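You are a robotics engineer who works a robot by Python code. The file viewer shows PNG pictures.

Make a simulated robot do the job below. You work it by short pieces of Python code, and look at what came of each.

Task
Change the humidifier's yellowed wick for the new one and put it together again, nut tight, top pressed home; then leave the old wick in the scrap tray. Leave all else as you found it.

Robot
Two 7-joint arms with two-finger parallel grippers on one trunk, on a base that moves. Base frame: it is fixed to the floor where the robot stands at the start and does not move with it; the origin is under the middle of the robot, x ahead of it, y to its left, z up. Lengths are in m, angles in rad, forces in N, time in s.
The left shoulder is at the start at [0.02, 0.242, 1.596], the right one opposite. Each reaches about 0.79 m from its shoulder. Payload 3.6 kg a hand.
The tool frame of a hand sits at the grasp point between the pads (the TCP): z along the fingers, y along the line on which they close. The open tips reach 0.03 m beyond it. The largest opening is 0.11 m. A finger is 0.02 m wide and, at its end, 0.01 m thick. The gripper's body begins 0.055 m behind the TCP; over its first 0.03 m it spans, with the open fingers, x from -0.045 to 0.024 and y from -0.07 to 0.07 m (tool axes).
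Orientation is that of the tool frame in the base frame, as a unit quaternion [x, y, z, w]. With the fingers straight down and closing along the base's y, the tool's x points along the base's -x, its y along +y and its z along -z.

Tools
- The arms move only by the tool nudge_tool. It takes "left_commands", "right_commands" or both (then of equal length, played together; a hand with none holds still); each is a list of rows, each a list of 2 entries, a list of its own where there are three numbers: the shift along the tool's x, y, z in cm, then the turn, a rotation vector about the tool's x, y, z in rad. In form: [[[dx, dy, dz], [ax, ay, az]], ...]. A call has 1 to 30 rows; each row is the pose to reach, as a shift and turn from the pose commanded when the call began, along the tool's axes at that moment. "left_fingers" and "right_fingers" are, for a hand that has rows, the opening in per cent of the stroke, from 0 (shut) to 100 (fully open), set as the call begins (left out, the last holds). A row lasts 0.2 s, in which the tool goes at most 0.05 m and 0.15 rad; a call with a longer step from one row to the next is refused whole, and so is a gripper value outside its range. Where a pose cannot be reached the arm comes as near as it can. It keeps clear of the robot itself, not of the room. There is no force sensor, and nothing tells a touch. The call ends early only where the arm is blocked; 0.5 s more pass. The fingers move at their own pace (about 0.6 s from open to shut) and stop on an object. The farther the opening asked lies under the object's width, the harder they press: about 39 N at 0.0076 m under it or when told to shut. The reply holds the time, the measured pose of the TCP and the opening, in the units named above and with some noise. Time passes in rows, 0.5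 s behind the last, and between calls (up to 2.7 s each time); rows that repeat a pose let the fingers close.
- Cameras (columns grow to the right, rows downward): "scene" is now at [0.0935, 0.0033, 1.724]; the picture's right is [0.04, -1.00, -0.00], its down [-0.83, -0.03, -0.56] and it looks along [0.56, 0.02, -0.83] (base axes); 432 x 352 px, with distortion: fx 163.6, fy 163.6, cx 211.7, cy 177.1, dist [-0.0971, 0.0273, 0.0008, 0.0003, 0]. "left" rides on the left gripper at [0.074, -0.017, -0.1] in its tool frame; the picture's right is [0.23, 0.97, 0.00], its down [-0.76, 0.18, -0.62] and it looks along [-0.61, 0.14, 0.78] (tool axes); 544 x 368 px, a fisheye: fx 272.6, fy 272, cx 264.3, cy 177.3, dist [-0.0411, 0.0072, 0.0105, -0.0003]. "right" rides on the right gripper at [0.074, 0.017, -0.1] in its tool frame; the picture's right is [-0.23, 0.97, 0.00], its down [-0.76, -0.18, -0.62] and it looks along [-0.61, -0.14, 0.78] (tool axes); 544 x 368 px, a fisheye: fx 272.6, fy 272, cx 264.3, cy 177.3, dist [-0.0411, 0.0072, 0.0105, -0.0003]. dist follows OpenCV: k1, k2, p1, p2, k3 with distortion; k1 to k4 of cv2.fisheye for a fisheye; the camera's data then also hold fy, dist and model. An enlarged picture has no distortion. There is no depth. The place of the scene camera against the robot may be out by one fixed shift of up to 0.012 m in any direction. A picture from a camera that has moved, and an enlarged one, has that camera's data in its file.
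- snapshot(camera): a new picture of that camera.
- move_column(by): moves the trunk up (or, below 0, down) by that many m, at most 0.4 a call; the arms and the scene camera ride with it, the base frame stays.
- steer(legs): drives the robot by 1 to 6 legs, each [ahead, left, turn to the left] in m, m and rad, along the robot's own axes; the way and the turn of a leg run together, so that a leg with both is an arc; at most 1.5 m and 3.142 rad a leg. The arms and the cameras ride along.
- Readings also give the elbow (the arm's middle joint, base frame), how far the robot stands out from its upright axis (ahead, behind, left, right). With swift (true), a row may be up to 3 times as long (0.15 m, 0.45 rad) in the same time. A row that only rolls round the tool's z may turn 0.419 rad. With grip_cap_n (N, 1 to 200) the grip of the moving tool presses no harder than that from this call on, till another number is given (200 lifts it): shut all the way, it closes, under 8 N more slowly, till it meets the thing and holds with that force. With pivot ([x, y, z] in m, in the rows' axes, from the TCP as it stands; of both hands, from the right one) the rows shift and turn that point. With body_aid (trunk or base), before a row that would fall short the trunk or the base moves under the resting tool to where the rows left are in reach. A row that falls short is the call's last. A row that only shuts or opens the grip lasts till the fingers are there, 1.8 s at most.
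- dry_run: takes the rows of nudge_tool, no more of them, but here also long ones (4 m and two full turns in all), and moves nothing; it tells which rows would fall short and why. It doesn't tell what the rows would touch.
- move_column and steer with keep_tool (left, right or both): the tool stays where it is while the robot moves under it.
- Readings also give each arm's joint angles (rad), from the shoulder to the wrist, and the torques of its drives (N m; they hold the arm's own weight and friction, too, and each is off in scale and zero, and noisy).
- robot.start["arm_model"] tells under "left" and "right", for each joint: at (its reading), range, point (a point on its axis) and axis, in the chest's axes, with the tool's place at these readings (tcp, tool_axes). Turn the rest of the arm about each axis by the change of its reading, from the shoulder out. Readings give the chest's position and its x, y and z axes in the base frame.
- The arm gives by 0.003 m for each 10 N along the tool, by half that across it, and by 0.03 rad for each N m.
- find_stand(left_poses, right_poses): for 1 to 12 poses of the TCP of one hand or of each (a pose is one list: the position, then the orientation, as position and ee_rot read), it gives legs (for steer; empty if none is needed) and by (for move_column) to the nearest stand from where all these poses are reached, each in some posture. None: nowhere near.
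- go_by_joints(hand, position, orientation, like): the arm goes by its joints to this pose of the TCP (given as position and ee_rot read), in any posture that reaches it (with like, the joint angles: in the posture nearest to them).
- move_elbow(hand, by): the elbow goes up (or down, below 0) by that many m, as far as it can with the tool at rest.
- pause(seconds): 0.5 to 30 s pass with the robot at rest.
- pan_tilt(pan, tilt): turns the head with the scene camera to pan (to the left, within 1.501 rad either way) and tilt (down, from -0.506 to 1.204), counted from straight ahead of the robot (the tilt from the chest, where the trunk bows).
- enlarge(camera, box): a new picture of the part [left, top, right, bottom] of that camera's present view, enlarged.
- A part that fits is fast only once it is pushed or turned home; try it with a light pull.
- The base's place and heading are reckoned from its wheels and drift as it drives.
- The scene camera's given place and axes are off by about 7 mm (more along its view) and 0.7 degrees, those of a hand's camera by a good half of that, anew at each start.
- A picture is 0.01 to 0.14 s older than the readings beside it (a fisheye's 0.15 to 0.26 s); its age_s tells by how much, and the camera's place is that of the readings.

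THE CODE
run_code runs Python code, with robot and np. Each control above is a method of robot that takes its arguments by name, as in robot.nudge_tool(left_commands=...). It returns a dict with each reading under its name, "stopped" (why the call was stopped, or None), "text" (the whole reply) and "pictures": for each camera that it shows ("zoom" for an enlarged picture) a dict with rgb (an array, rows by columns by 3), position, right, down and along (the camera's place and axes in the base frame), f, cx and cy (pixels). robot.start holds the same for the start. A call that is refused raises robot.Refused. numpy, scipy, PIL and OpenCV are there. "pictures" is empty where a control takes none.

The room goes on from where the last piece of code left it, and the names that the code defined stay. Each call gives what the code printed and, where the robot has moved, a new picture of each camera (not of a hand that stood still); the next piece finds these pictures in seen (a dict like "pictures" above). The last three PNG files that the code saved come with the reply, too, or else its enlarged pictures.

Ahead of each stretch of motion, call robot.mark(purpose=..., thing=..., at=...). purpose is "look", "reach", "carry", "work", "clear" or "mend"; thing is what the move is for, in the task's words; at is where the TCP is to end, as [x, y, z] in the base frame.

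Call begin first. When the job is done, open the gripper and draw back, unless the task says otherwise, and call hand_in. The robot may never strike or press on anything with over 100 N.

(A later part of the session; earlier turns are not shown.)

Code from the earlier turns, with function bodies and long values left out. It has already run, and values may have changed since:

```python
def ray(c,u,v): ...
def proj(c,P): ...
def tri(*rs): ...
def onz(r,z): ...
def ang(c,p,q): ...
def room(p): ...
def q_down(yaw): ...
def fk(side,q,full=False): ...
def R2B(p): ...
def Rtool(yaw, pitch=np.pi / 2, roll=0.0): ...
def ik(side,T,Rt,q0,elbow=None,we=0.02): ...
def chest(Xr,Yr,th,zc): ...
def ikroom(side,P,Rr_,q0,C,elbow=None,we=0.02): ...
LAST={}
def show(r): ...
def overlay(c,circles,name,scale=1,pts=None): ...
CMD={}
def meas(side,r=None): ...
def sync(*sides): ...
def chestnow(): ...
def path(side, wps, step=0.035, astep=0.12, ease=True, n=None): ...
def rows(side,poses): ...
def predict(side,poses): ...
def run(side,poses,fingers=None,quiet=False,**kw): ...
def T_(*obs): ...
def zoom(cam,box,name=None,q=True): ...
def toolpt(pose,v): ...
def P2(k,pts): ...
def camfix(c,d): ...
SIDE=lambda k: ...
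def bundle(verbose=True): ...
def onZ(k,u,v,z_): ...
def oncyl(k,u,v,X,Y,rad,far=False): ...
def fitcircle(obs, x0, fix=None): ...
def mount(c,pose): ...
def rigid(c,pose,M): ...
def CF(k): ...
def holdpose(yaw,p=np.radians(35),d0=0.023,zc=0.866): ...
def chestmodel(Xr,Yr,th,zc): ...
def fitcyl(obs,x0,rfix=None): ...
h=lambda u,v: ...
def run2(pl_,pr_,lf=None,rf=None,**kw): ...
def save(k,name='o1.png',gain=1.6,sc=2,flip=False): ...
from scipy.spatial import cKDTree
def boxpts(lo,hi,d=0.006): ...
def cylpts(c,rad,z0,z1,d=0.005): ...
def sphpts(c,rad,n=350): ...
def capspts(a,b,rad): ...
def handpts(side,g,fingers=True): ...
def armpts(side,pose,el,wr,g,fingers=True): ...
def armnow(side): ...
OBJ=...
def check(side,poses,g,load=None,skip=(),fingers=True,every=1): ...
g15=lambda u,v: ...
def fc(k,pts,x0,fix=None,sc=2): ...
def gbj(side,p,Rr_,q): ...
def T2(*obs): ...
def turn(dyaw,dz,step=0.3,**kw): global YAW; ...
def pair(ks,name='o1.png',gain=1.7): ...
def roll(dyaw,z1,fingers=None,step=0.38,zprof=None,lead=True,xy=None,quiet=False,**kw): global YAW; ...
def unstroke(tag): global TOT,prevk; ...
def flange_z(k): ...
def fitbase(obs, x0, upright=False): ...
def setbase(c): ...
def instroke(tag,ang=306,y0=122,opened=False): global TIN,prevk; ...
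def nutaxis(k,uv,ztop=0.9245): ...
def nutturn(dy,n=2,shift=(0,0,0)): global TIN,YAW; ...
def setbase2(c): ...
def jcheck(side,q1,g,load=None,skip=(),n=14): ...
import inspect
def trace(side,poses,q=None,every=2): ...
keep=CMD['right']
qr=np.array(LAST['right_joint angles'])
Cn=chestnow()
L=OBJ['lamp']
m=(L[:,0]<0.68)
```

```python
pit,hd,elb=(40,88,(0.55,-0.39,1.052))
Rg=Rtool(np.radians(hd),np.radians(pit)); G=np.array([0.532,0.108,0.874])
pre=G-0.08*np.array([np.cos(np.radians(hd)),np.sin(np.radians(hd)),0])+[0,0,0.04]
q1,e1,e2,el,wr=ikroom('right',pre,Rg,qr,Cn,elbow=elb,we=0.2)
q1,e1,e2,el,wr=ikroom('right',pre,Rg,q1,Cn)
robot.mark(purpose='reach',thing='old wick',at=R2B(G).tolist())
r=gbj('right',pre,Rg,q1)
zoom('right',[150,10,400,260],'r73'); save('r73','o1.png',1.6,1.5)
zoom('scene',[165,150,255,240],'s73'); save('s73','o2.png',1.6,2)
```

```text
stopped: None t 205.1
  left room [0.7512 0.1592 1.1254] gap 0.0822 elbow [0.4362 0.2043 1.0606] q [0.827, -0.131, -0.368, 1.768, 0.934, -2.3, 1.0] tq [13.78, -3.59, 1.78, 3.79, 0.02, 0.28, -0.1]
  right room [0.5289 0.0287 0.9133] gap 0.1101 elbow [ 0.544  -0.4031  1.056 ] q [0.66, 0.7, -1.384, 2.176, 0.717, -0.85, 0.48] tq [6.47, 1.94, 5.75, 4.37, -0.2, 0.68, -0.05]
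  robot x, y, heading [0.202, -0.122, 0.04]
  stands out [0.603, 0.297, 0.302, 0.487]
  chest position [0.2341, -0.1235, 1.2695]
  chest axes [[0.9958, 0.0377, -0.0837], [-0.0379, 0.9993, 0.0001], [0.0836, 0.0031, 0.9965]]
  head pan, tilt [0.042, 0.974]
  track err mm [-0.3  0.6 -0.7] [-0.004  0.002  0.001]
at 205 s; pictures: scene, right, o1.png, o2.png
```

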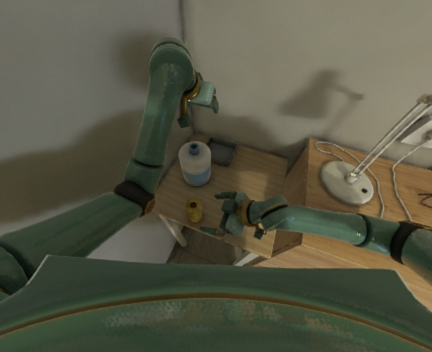

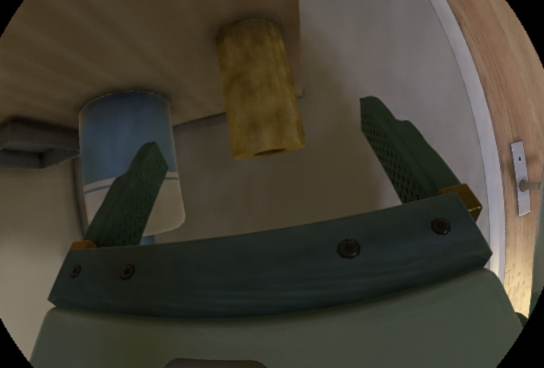

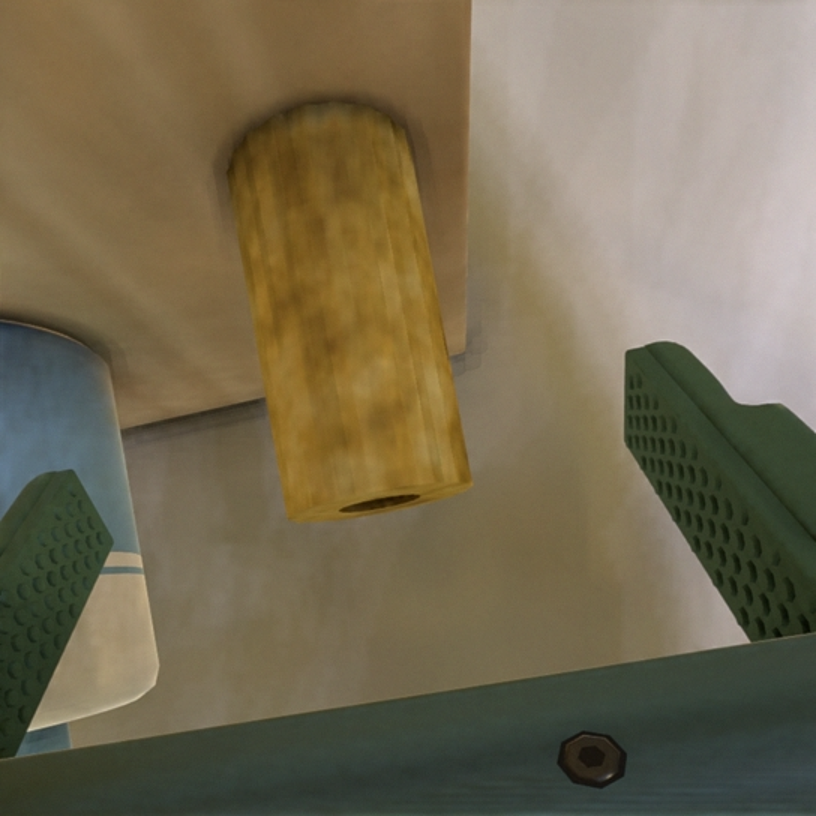

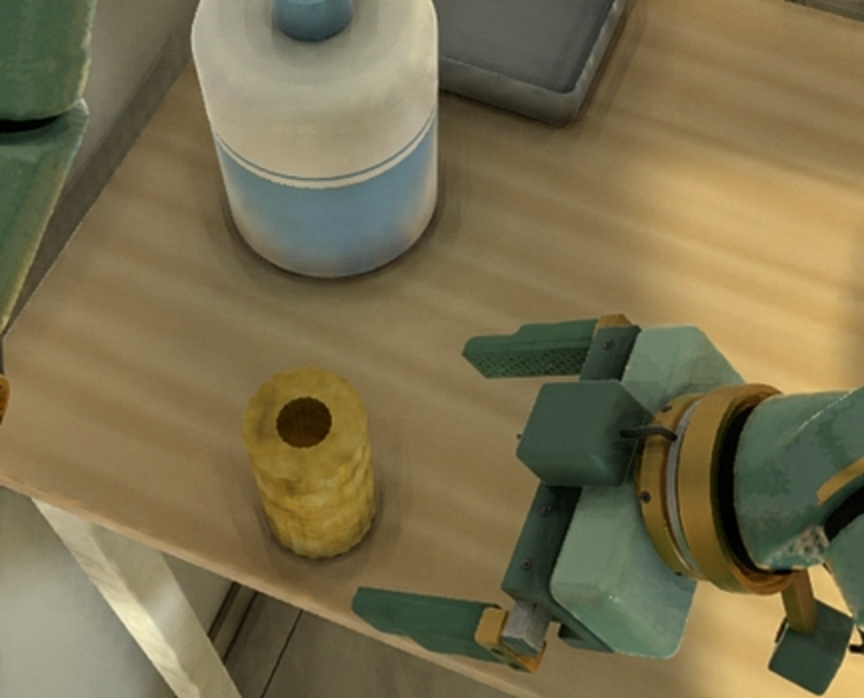

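```python
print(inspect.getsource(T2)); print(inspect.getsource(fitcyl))
print(T2('r73',g15(379,503),'s73',h(304,422)) if True else '')
```

```text
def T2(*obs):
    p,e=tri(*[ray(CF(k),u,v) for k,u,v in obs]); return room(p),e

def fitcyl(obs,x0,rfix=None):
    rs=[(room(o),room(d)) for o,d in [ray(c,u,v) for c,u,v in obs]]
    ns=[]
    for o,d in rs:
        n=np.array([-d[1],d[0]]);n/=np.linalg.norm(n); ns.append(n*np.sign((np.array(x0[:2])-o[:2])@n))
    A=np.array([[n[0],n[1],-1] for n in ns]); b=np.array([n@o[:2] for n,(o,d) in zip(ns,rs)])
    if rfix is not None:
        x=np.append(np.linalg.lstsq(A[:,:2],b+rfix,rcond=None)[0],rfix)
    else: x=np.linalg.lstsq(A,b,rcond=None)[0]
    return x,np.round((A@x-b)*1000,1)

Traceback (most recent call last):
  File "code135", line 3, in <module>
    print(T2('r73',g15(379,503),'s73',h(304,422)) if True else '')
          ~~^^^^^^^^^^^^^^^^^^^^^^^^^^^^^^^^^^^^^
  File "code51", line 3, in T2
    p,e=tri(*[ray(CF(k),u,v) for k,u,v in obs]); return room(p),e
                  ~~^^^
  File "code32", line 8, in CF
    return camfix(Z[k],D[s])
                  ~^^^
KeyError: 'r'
at 205 s; pictures: none, as the robot has not moved
```

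```python
print(T2(('r73',*g15(379,503)),('s73',*h(304,422))))
c=CF('r73'); cs=CF('s73')
print(fitcyl([(c,*g15(*p)) for p in [(233,210),(259,360),(285,505),(414,170),(441,325),(470,478)]],[0.532,0.108],None))
print(fitcyl([(c,*g15(*p)) for p in [(233,210),(259,360),(285,505),(414,170),(441,325),(470,478)]],[0.532,0.108],0.0276))
print(onZ('r73',*g15(322,101),0.803),onZ('r73',*g15(322,101),0.806))
```

```text
(array([0.5393, 0.1148, 0.8994]), [0.0069, 0.0069])
(array([ 0.5073, -0.087 , -0.    ]), array([-0., -0., -0.,  0.,  0.,  0.]))
(array([0.5321, 0.114 , 0.0276]), array([-0.4,  0.1,  0.3,  0.7, -0.2, -0.5]))
[0.5229 0.0747 0.803 ] [0.5226 0.0707 0.806 ]
at 205 s; pictures: none, as the robot has not moved
```

```python
G=np.array([0.532,0.108,0.874])
ps=path('right',[(G,Rg)],step=0.028)
check('right',ps,0.085)
robot.mark(purpose='reach',thing='old wick',at=R2B(G).tolist())
r=run('right',ps,fingers=80)
if not r['stopped']:
    r=run('right',[CMD['right']],fingers=0,grip_cap_n=22)
zoom('scene',[165,150,255,240],'s74'); save('s74','o2.png',1.6,2)
```

```text
rows 5 ik err 0 joint margin (np.float64(0.36), 'j4', 0) end q [ 0.67  0.42 -1.41  1.87  0.68 -0.81  0.45] elbow [ 0.5424 -0.3253  1.024 ]
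{('arm', 'lamp'): (0.06, 0), ('arm', 'old'): (0.014, 4), ('arm', 'dresser'): (0.038, 4), ('arm', 'table'): (0.046, 4)}
stopped: None t 206.5
  left room [0.7513 0.1593 1.1255] gap 0.0822 elbow [0.4362 0.2043 1.0606] q [0.827, -0.133, -0.368, 1.768, 0.934, -2.3, 1.0] tq [13.86, -2.95, 1.62, 4.03, -0.05, 0.36, -0.16]
  right room [0.5317 0.1087 0.8736] gap 0.088 elbow [ 0.5428 -0.3216  1.0241] q [0.667, 0.421, -1.405, 1.868, 0.684, -0.815, 0.442] tq [7.8, 0.2, 6.11, 4.73, -0.13, 0.55, 0.0]
  robot x, y, heading [0.202, -0.122, 0.04]
  stands out [0.603, 0.297, 0.302, 0.403]
  chest position [0.2341, -0.1233, 1.2695]
  chest axes [[0.9958, 0.0377, -0.0837], [-0.0378, 0.9993, 0.0], [0.0836, 0.0032, 0.9965]]
  head pan, tilt [0.042, 0.974]
  track err mm [-0.3  0.7 -0.4] rad [-0.003  0.003  0.002]
stopped: None t 208.8
  left room [0.7513 0.1593 1.1254] gap 0.0822 elbow [0.4362 0.2043 1.0606] q [0.827, -0.131, -0.368, 1.768, 0.934, -2.3, 1.0] tq [13.89, -3.34, 1.3, 3.91, -0.07, 0.32, -0.13]
  right room [0.5316 0.1081 0.8739] gap 0.0517 elbow [ 0.5403 -0.3246  1.0219] q [0.663, 0.422, -1.405, 1.871, 0.679, -0.817, 0.442] tq [8.23, -0.2, 6.28, 4.21, -0.08, 0.68, -0.06]
  robot x, y, heading [0.202, -0.122, 0.04]
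  stands out [0.603, 0.297, 0.302, 0.404]
  chest position [0.2341, -0.1234, 1.2695]
  chest axes [[0.9958, 0.0378, -0.0837], [-0.0379, 0.9993, 0.0], [0.0836, 0.0031, 0.9965]]
  head pan, tilt [0.042, 0.974]
  track err mm [-0.4  0.1 -0.1] rad [-0.003  0.002  0.004]
at 209 s; pictures: scene, right, o2.png
```

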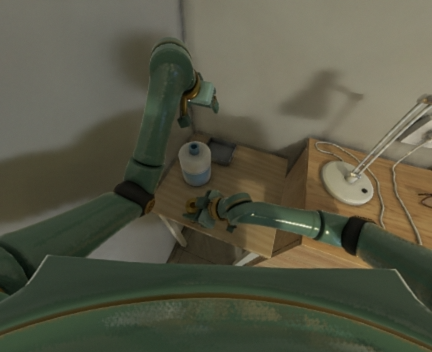

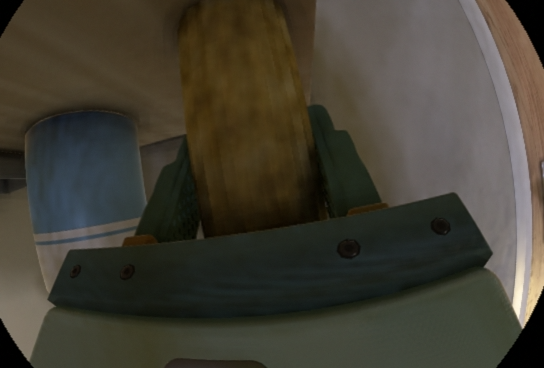

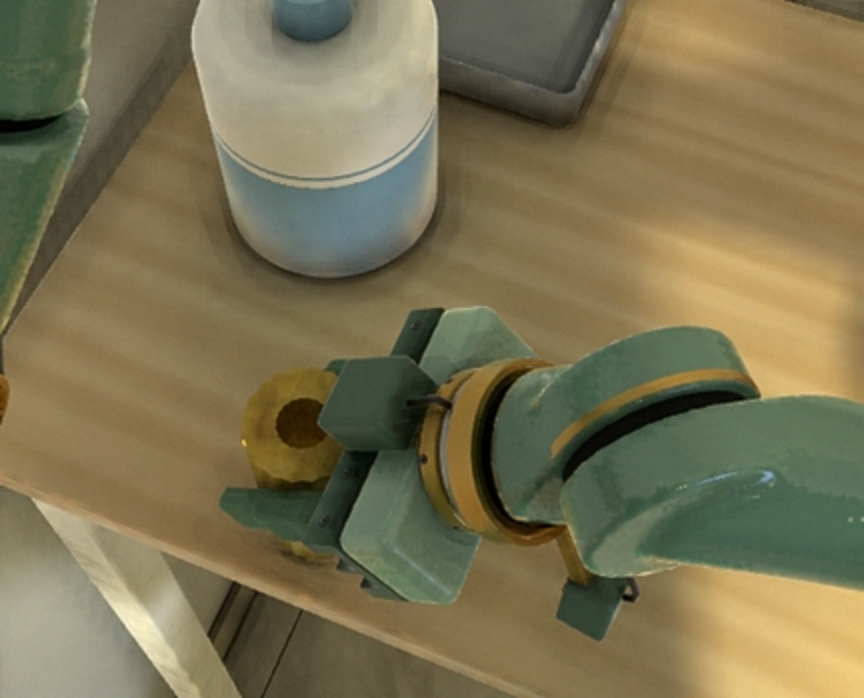

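```python
OWLOAD=(cylpts((0.532,0.108),0.0276,0.803,0.902)-G)@Rg
OBJ.pop('old',None)
Rt=Rtool(np.radians(54),np.radians(40)); Rm_=Rtool(np.radians(76),np.radians(40))
TR=np.array([0.868,0.118])
ps=path('right',[(G+[0.004,-0.004,0.03],Rg),((0.575,0.075,0.925),Rtool(np.radians(84),np.radians(40))),((0.65,0.035,0.93),Rm_),((0.72,0.024,0.93),Rtool(np.radians(68),np.radians(40))),((0.79,0.038,0.93),Rtool(np.radians(58),np.radians(40))),((0.845,0.085,0.928),Rt),((TR[0],TR[1],0.918),Rt)],step=0.032)
check('right',ps,0.052,load=OWLOAD)
trace('right',ps)
d=robot.dry_run(right_commands=rows('right',ps+[(np.array([TR[0],TR[1],0.876]),Rt)])); print(d['text'])
```

```text
rows 15 ik err 0 joint margin (np.float64(0.5), 'j4', 2) end q [ 1.07  0.18 -1.21  0.93  1.03 -0.62  0.29] elbow [ 0.6128 -0.2254  1.1039]
{('arm', 'dresser'): (0.039, 0), ('arm', 'table'): (0.054, 0), ('load', 'table'): (0.01, 0), ('arm', 'lamp'): (0.039, 7), ('arm', 'hum'): (0.027, 14), ('load', 'tray'): (0.019, 14)}
0 [0.534 0.106 0.889] el [ 0.547 -0.328  1.028] q [ 0.69  0.44 -1.39  1.91  0.71 -0.85  0.46] 0.0 dresser 0.042 hum 0.073 lamp 0.070
2 [0.571 0.078 0.923] el [ 0.563 -0.356  1.05 ] q [ 0.74  0.55 -1.34  2.01  0.79 -0.9   0.51] 0.0 dresser 0.064 hum 0.054 lamp 0.057
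4 [0.625 0.048 0.928] el [ 0.57  -0.382  1.069] q [ 0.78  0.64 -1.29  1.99  0.85 -0.84  0.5 ] 0.0 dresser 0.082 hum 0.053 lamp 0.049
6 [0.684 0.03  0.93 ] el [ 0.577 -0.39   1.081] q [ 0.82  0.68 -1.25  1.89  0.89 -0.79  0.49] 0.0 dresser 0.088 hum 0.060 lamp 0.042
8 [0.745 0.029 0.93 ] el [ 0.587 -0.374  1.084] q [ 0.86  0.63 -1.21  1.73  0.9  -0.78  0.51] 0.0 dresser 0.090 hum 0.039 lamp 0.039
10 [0.803 0.049 0.93 ] el [ 0.599 -0.332  1.084] q [ 0.92  0.5  -1.18  1.51  0.89 -0.78  0.54] 0.0 dresser 0.094 hum 0.040 lamp 0.040
12 [0.849 0.091 0.926] el [ 0.612 -0.269  1.094] q [ 1.01  0.31 -1.19  1.18  0.94 -0.71  0.45] 0.0 dresser 0.108 hum 0.039 lamp 0.042
14 [0.868 0.118 0.918] el [ 0.613 -0.225  1.104] q [ 1.07  0.18 -1.21  0.93  1.03 -0.62  0.29] 0.0 dresser 0.118 hum 0.027 lamp 0.047
every row is in reach
at 209 s; pictures: scene
```

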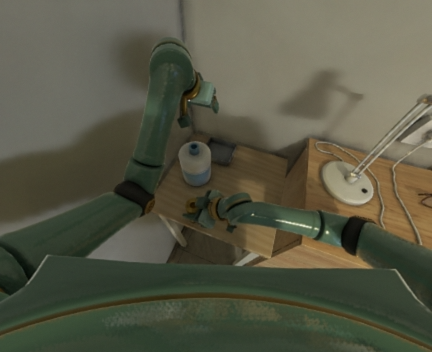

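```python
Rt=Rtool(np.radians(57),np.radians(40)); TR=np.array([0.868,0.116])
ps=path('right',[(G+[0.004,-0.004,0.03],Rg),((0.575,0.075,0.925),Rtool(np.radians(84),np.radians(40))),((0.65,0.035,0.93),Rm_),((0.72,0.024,0.93),Rtool(np.radians(68),np.radians(40))),((0.79,0.036,0.93),Rtool(np.radians(60),np.radians(40))),((0.845,0.082,0.928),Rt),((TR[0],TR[1],0.918),Rt)],step=0.032)
check('right',ps,0.052,load=OWLOAD)
robot.mark(purpose='carry',thing='old wick',at=R2B(np.array([TR[0],TR[1],0.877])).tolist())
r=run('right',ps)
zoom('scene',[180,120,270,200],'s75'); save('s75','o2.png',1.6,2)
zoom('right',[100,0,440,250],'r75'); save('r75','o1.png',2.0,1.5)
```

```text
rows 15 ik err 0 joint margin (np.float64(0.5), 'j4', 2) end q [ 1.08  0.19 -1.24  0.92  1.15 -0.6   0.16] elbow [ 0.6156 -0.228   1.1078]
{('arm', 'dresser'): (0.039, 0), ('arm', 'table'): (0.054, 0), ('load', 'table'): (0.01, 0), ('arm', 'lamp'): (0.036, 11), ('arm', 'hum'): (0.032, 14), ('load', 'tray'): (0.019, 14)}
stopped: None t 212.3
  left room [0.7515 0.1592 1.1254] gap 0.0822 elbow [0.4362 0.2043 1.0606] q [0.829, -0.133, -0.367, 1.768, 0.935, -2.302, 1.002] tq [13.88, -3.06, 1.64, 3.99, -0.01, 0.33, -0.16]
  right room [0.868  0.1168 0.9177] gap 0.0517 elbow [ 0.616  -0.2294  1.1061] q [1.079, 0.195, -1.232, 0.935, 1.131, -0.607, 0.18] tq [16.25, -0.22, 6.33, 2.48, 0.06, 0.72, -0.02]
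  robot x, y, heading [0.202, -0.122, 0.04]
  stands out [0.707, 0.297, 0.302, 0.352]
  chest position [0.2344, -0.1234, 1.269]
  chest axes [[0.9957, 0.0377, -0.0841], [-0.0378, 0.9993, 0.0001], [0.0841, 0.0031, 0.9965]]
  head pan, tilt [0.042, 0.974]
  track err mm [-0.   0.8 -0.3] rad [-0.    -0.002 -0.002]
at 212 s; pictures: scene, right, o2.png, o1.png
```

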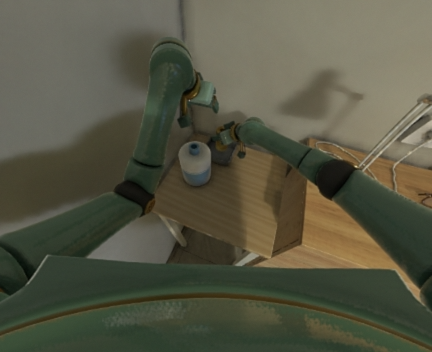

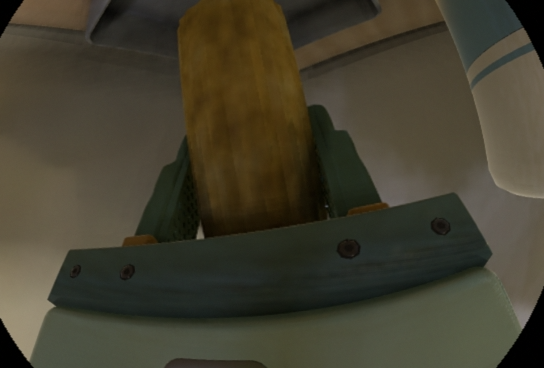

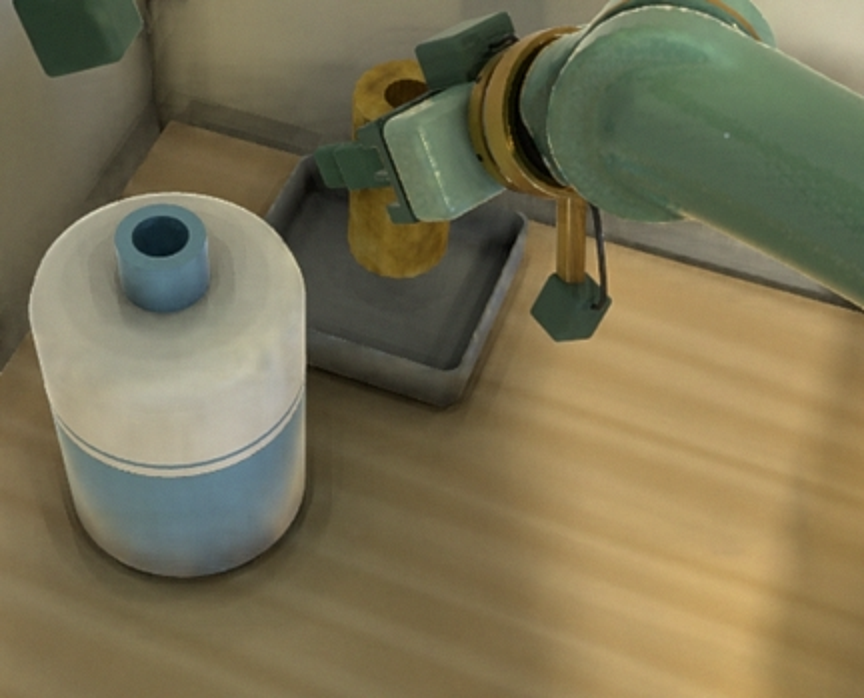

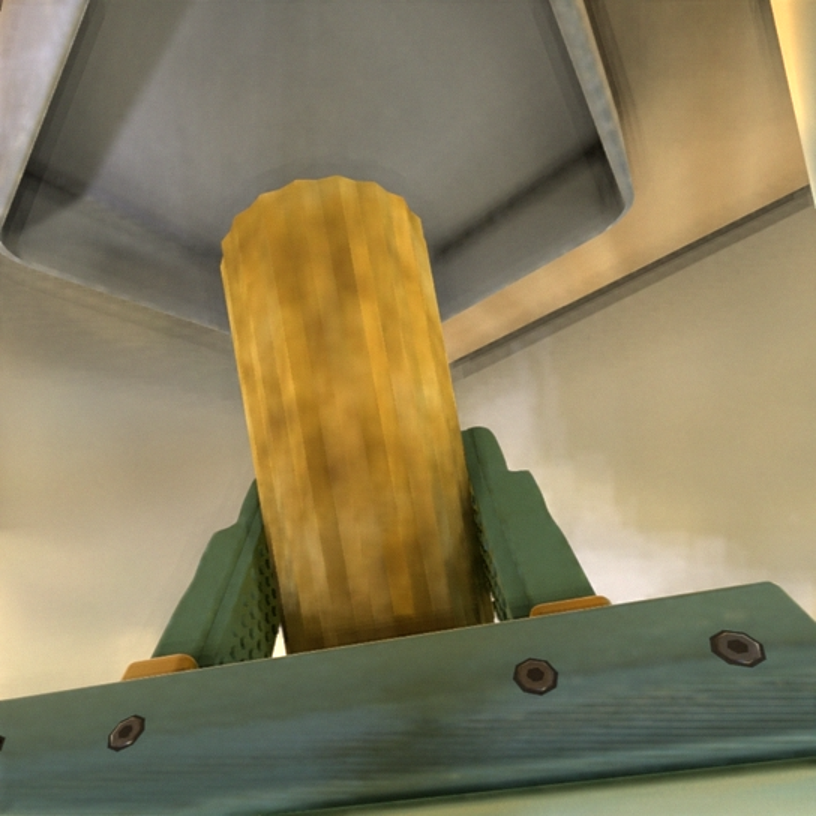

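```python
print(onZ('r75',*g15(633,208),0.828),onZ('r75',*g15(0,250),0.828))
ps=path('right',[((TR[0],TR[1]+0.002,0.884),Rt)],step=0.016,ease=False)+[(np.array([TR[0],TR[1]+0.002,0.8785]),Rt),(np.array([TR[0],TR[1]+0.002,0.8755]),Rt)]
check('right',ps,0.052)
r=run('right',ps)
zoom('scene',[195,125,255,180],'s76'); save('s76','o2.png',1.8,2)
zoom('right',[100,0,440,250],'r76'); save('r76','o1.png',2.0,1.5)
```

```text
[0.806  0.1986 0.828 ] [0.9266 0.0591 0.828 ]
rows 5 ik err 0 joint margin (np.float64(0.5), 'j2', 4) end q [ 1.05  0.1  -1.24  0.71  1.27 -0.48 -0.09] elbow [ 0.6028 -0.2028  1.0966]
{('arm', 'tray'): (0.021, 4), ('arm', 'lamp'): (0.046, 0), ('arm', 'hum'): (0.029, 4), ('arm', 'table'): (0.048, 4)}
stopped: None t 213.5
  left room [0.7513 0.1591 1.1256] gap 0.0822 elbow [0.4362 0.2043 1.0606] q [0.829, -0.133, -0.367, 1.768, 0.935, -2.302, 1.002] tq [13.53, -3.11, 1.11, 3.81, -0.05, 0.39, -0.13]
  right room [0.869  0.1185 0.8772] gap 0.0517 elbow [ 0.6039 -0.2097  1.0981] q [1.045, 0.108, -1.236, 0.731, 1.237, -0.482, -0.054] tq [13.02, -0.96, 4.12, 1.69, 0.08, 0.06, 0.06]
  robot x, y, heading [0.202, -0.122, 0.04]
  stands out [0.708, 0.297, 0.302, 0.324]
  chest position [0.2341, -0.1234, 1.2691]
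  chest axes [[0.9958, 0.0377, -0.0839], [-0.0378, 0.9993, 0.0], [0.0838, 0.0031, 0.9965]]
  head pan, tilt [0.042, 0.974]
  track err mm [1.  0.5 1.7] rad [ 0.002 -0.005 -0.007]
at 214 s; pictures: scene, right, o2.png, o1.png
```

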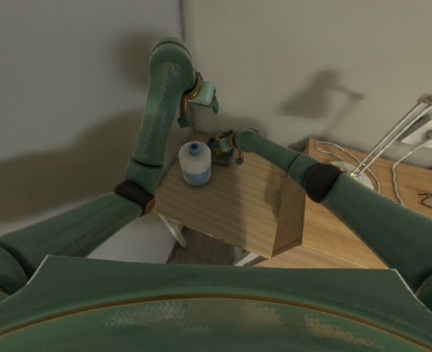

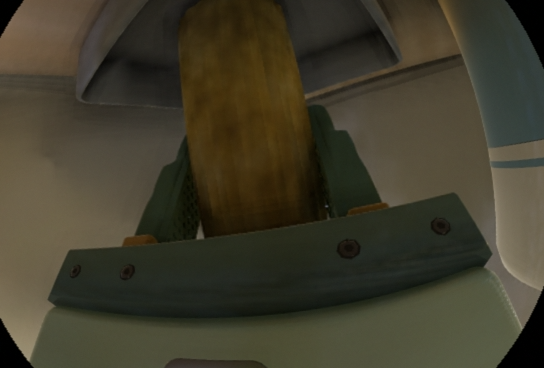

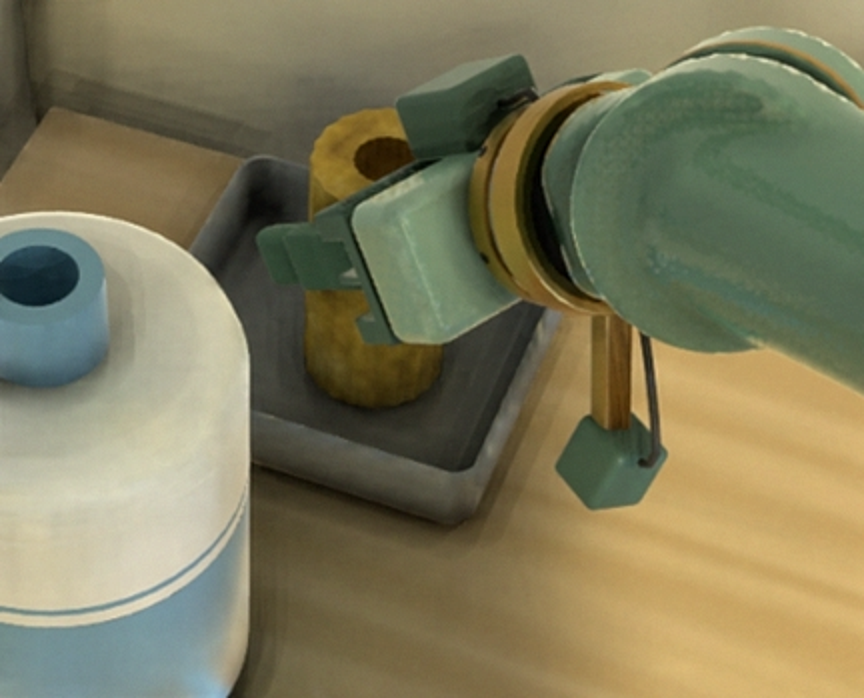

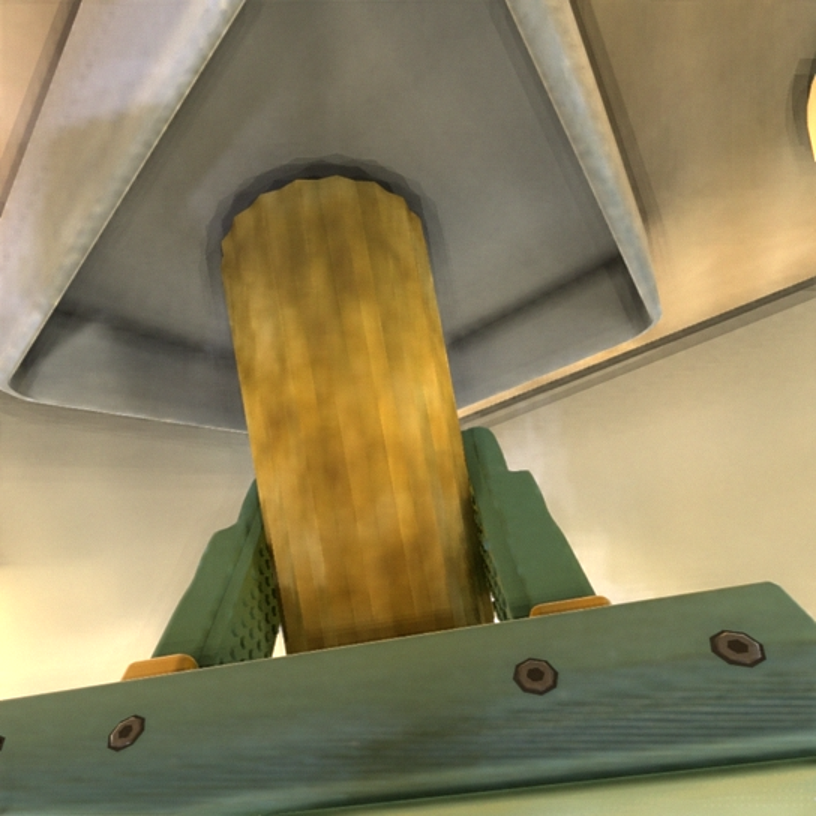

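```python
OBJ['old']=cylpts((0.869,0.1185),0.0276,0.806,0.905)
u=np.array([np.cos(np.radians(57)),np.sin(np.radians(57)),0]); P0=CMD['right'][0]
ps=[CMD['right']]+path('right',[(P0-0.065*u+[0,0,0.035],Rt),((0.775,-0.035,0.93),Rtool(np.radians(58),np.radians(36)))],step=0.032)
check('right',ps,0.093); trace('right',ps)
```

```text
rows 9 ik err 0 joint margin (np.float64(0.5), 'j2', 0) end q [ 0.73  0.77 -1.08  1.77  0.84 -0.65  0.48] elbow [ 0.5623 -0.42    1.0836]
{('arm', 'tray'): (0.021, 0), ('arm', 'lamp'): (0.043, 5), ('arm', 'hum'): (0.029, 1), ('arm', 'old'): (0.016, 0), ('arm', 'table'): (0.048, 0)}
0 [0.868 0.118 0.876] el [ 0.602 -0.202  1.097] q [ 1.05  0.1  -1.23  0.71  1.27 -0.48 -0.1 ] 0.0 dresser 0.113 hum 0.029 lamp 0.056
2 [0.847 0.086 0.896] el [ 0.605 -0.266  1.084] q [ 0.97  0.29 -1.18  1.09  1.02 -0.62  0.24] 0.0 dresser 0.093 hum 0.035 lamp 0.047
4 [0.819 0.041 0.915] el [ 0.594 -0.33   1.076] q [ 0.89  0.49 -1.13  1.42  0.93 -0.71  0.39] 0.0 dresser 0.082 hum 0.057 lamp 0.044
6 [ 0.791 -0.008  0.925] el [ 0.574 -0.389  1.077] q [ 0.78  0.67 -1.09  1.66  0.88 -0.69  0.45] 0.0 dresser 0.076 hum 0.083 lamp 0.045
8 [ 0.775 -0.035  0.93 ] el [ 0.561 -0.42   1.082] q [ 0.72  0.77 -1.06  1.77  0.85 -0.66  0.47] 0.0 dresser 0.060 hum 0.103 lamp 0.045
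at 214 s; pictures: none, as the robot has not moved
```

```python
robot.mark(purpose='clear',thing='old wick',at=R2B(ps[-1][0]).tolist())
r=run('right',ps,fingers=85)
zoom('scene',[165,120,265,225],'s77'); save('s77','o2.png',1.7,2)
zoom('right',[170,10,500,230],'r77'); save('r77','o1.png',1.9,1.5)
zoom('scene',[292,70,432,260],'s78'); save('s78','o3.png',1.4,2)
```

```text
stopped: None t 215.9
  left room [0.7513 0.1591 1.1255] gap 0.0822 elbow [0.4362 0.2043 1.0606] q [0.829, -0.134, -0.367, 1.77, 0.937, -2.304, 1.002] tq [13.92, -3.47, 1.49, 3.71, -0.13, 0.26, -0.11]
  right room [ 0.7746 -0.0352  0.9301] gap 0.0936 elbow [ 0.5718 -0.4188  1.0924] q [0.771, 0.789, -1.133, 1.782, 0.817, -0.637, 0.525] tq [11.53, 4.21, 7.23, 2.58, -0.05, 0.66, -0.07]
  robot x, y, heading [0.202, -0.122, 0.04]
  stands out [0.603, 0.297, 0.302, 0.52]
  chest position [0.2354, -0.1231, 1.2683]
  chest axes [[0.9957, 0.0378, -0.0842], [-0.0379, 0.9993, 0.0002], [0.0842, 0.003, 0.9964]]
  head pan, tilt [0.042, 0.974]
  track err mm [-0.4 -0.2  0.1] rad [-0.001 -0.001  0.005]
at 216 s; pictures: scene, right, o2.png, o1.png, o3.png
```

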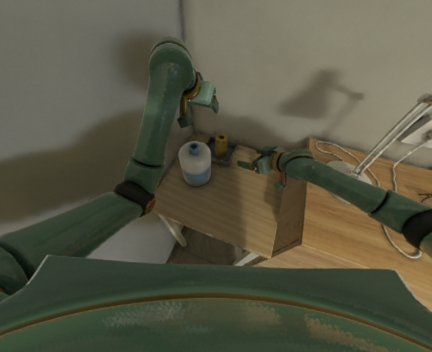

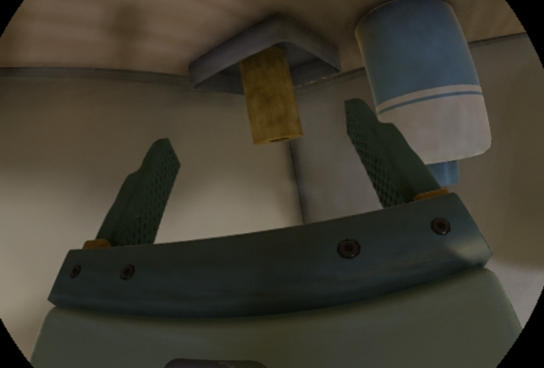

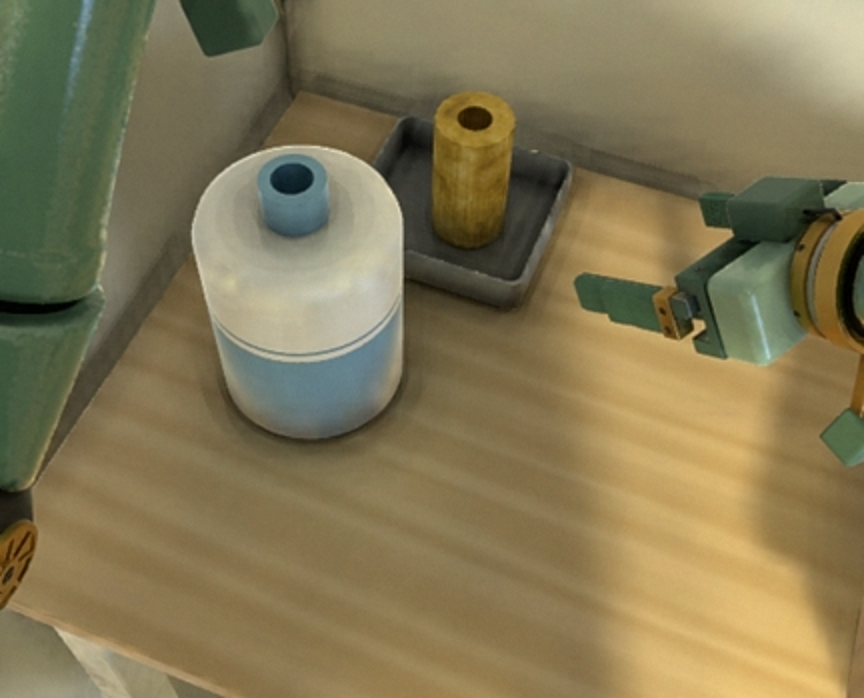

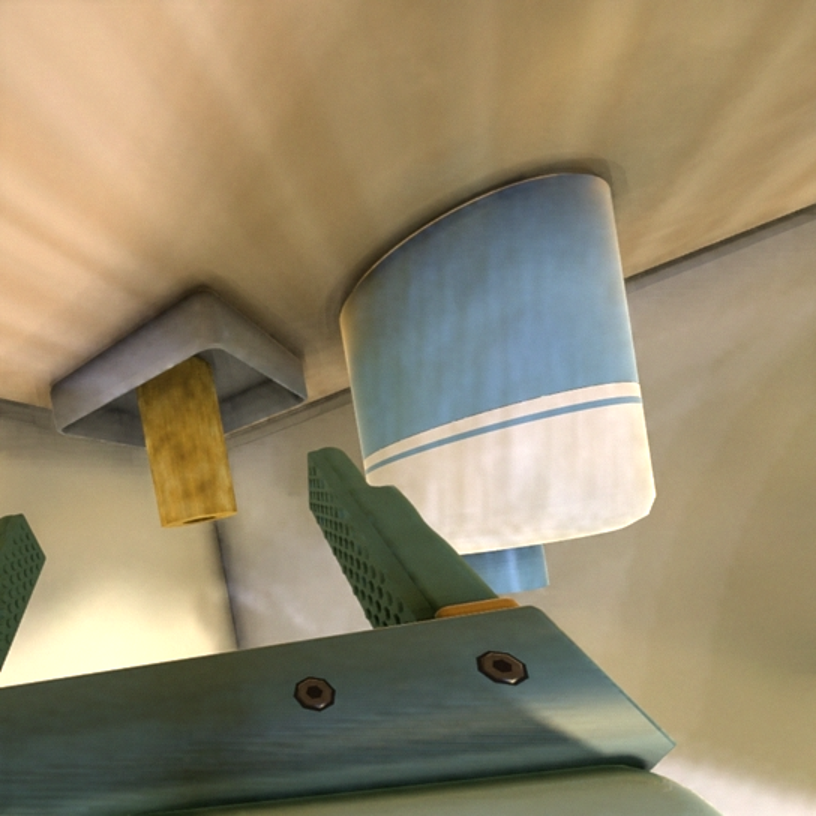

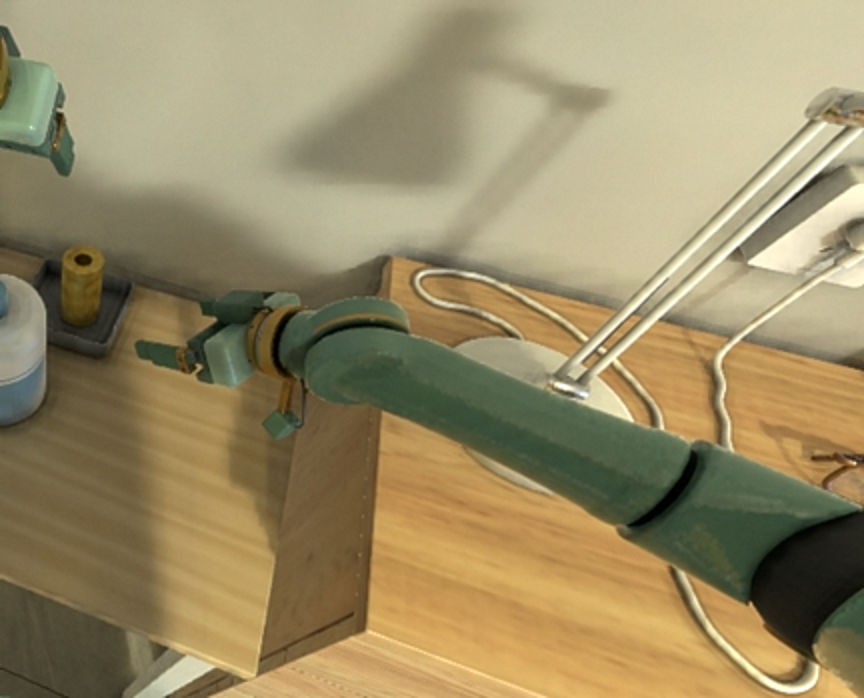

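Request:
hand_in()

```text
Handed in.
```

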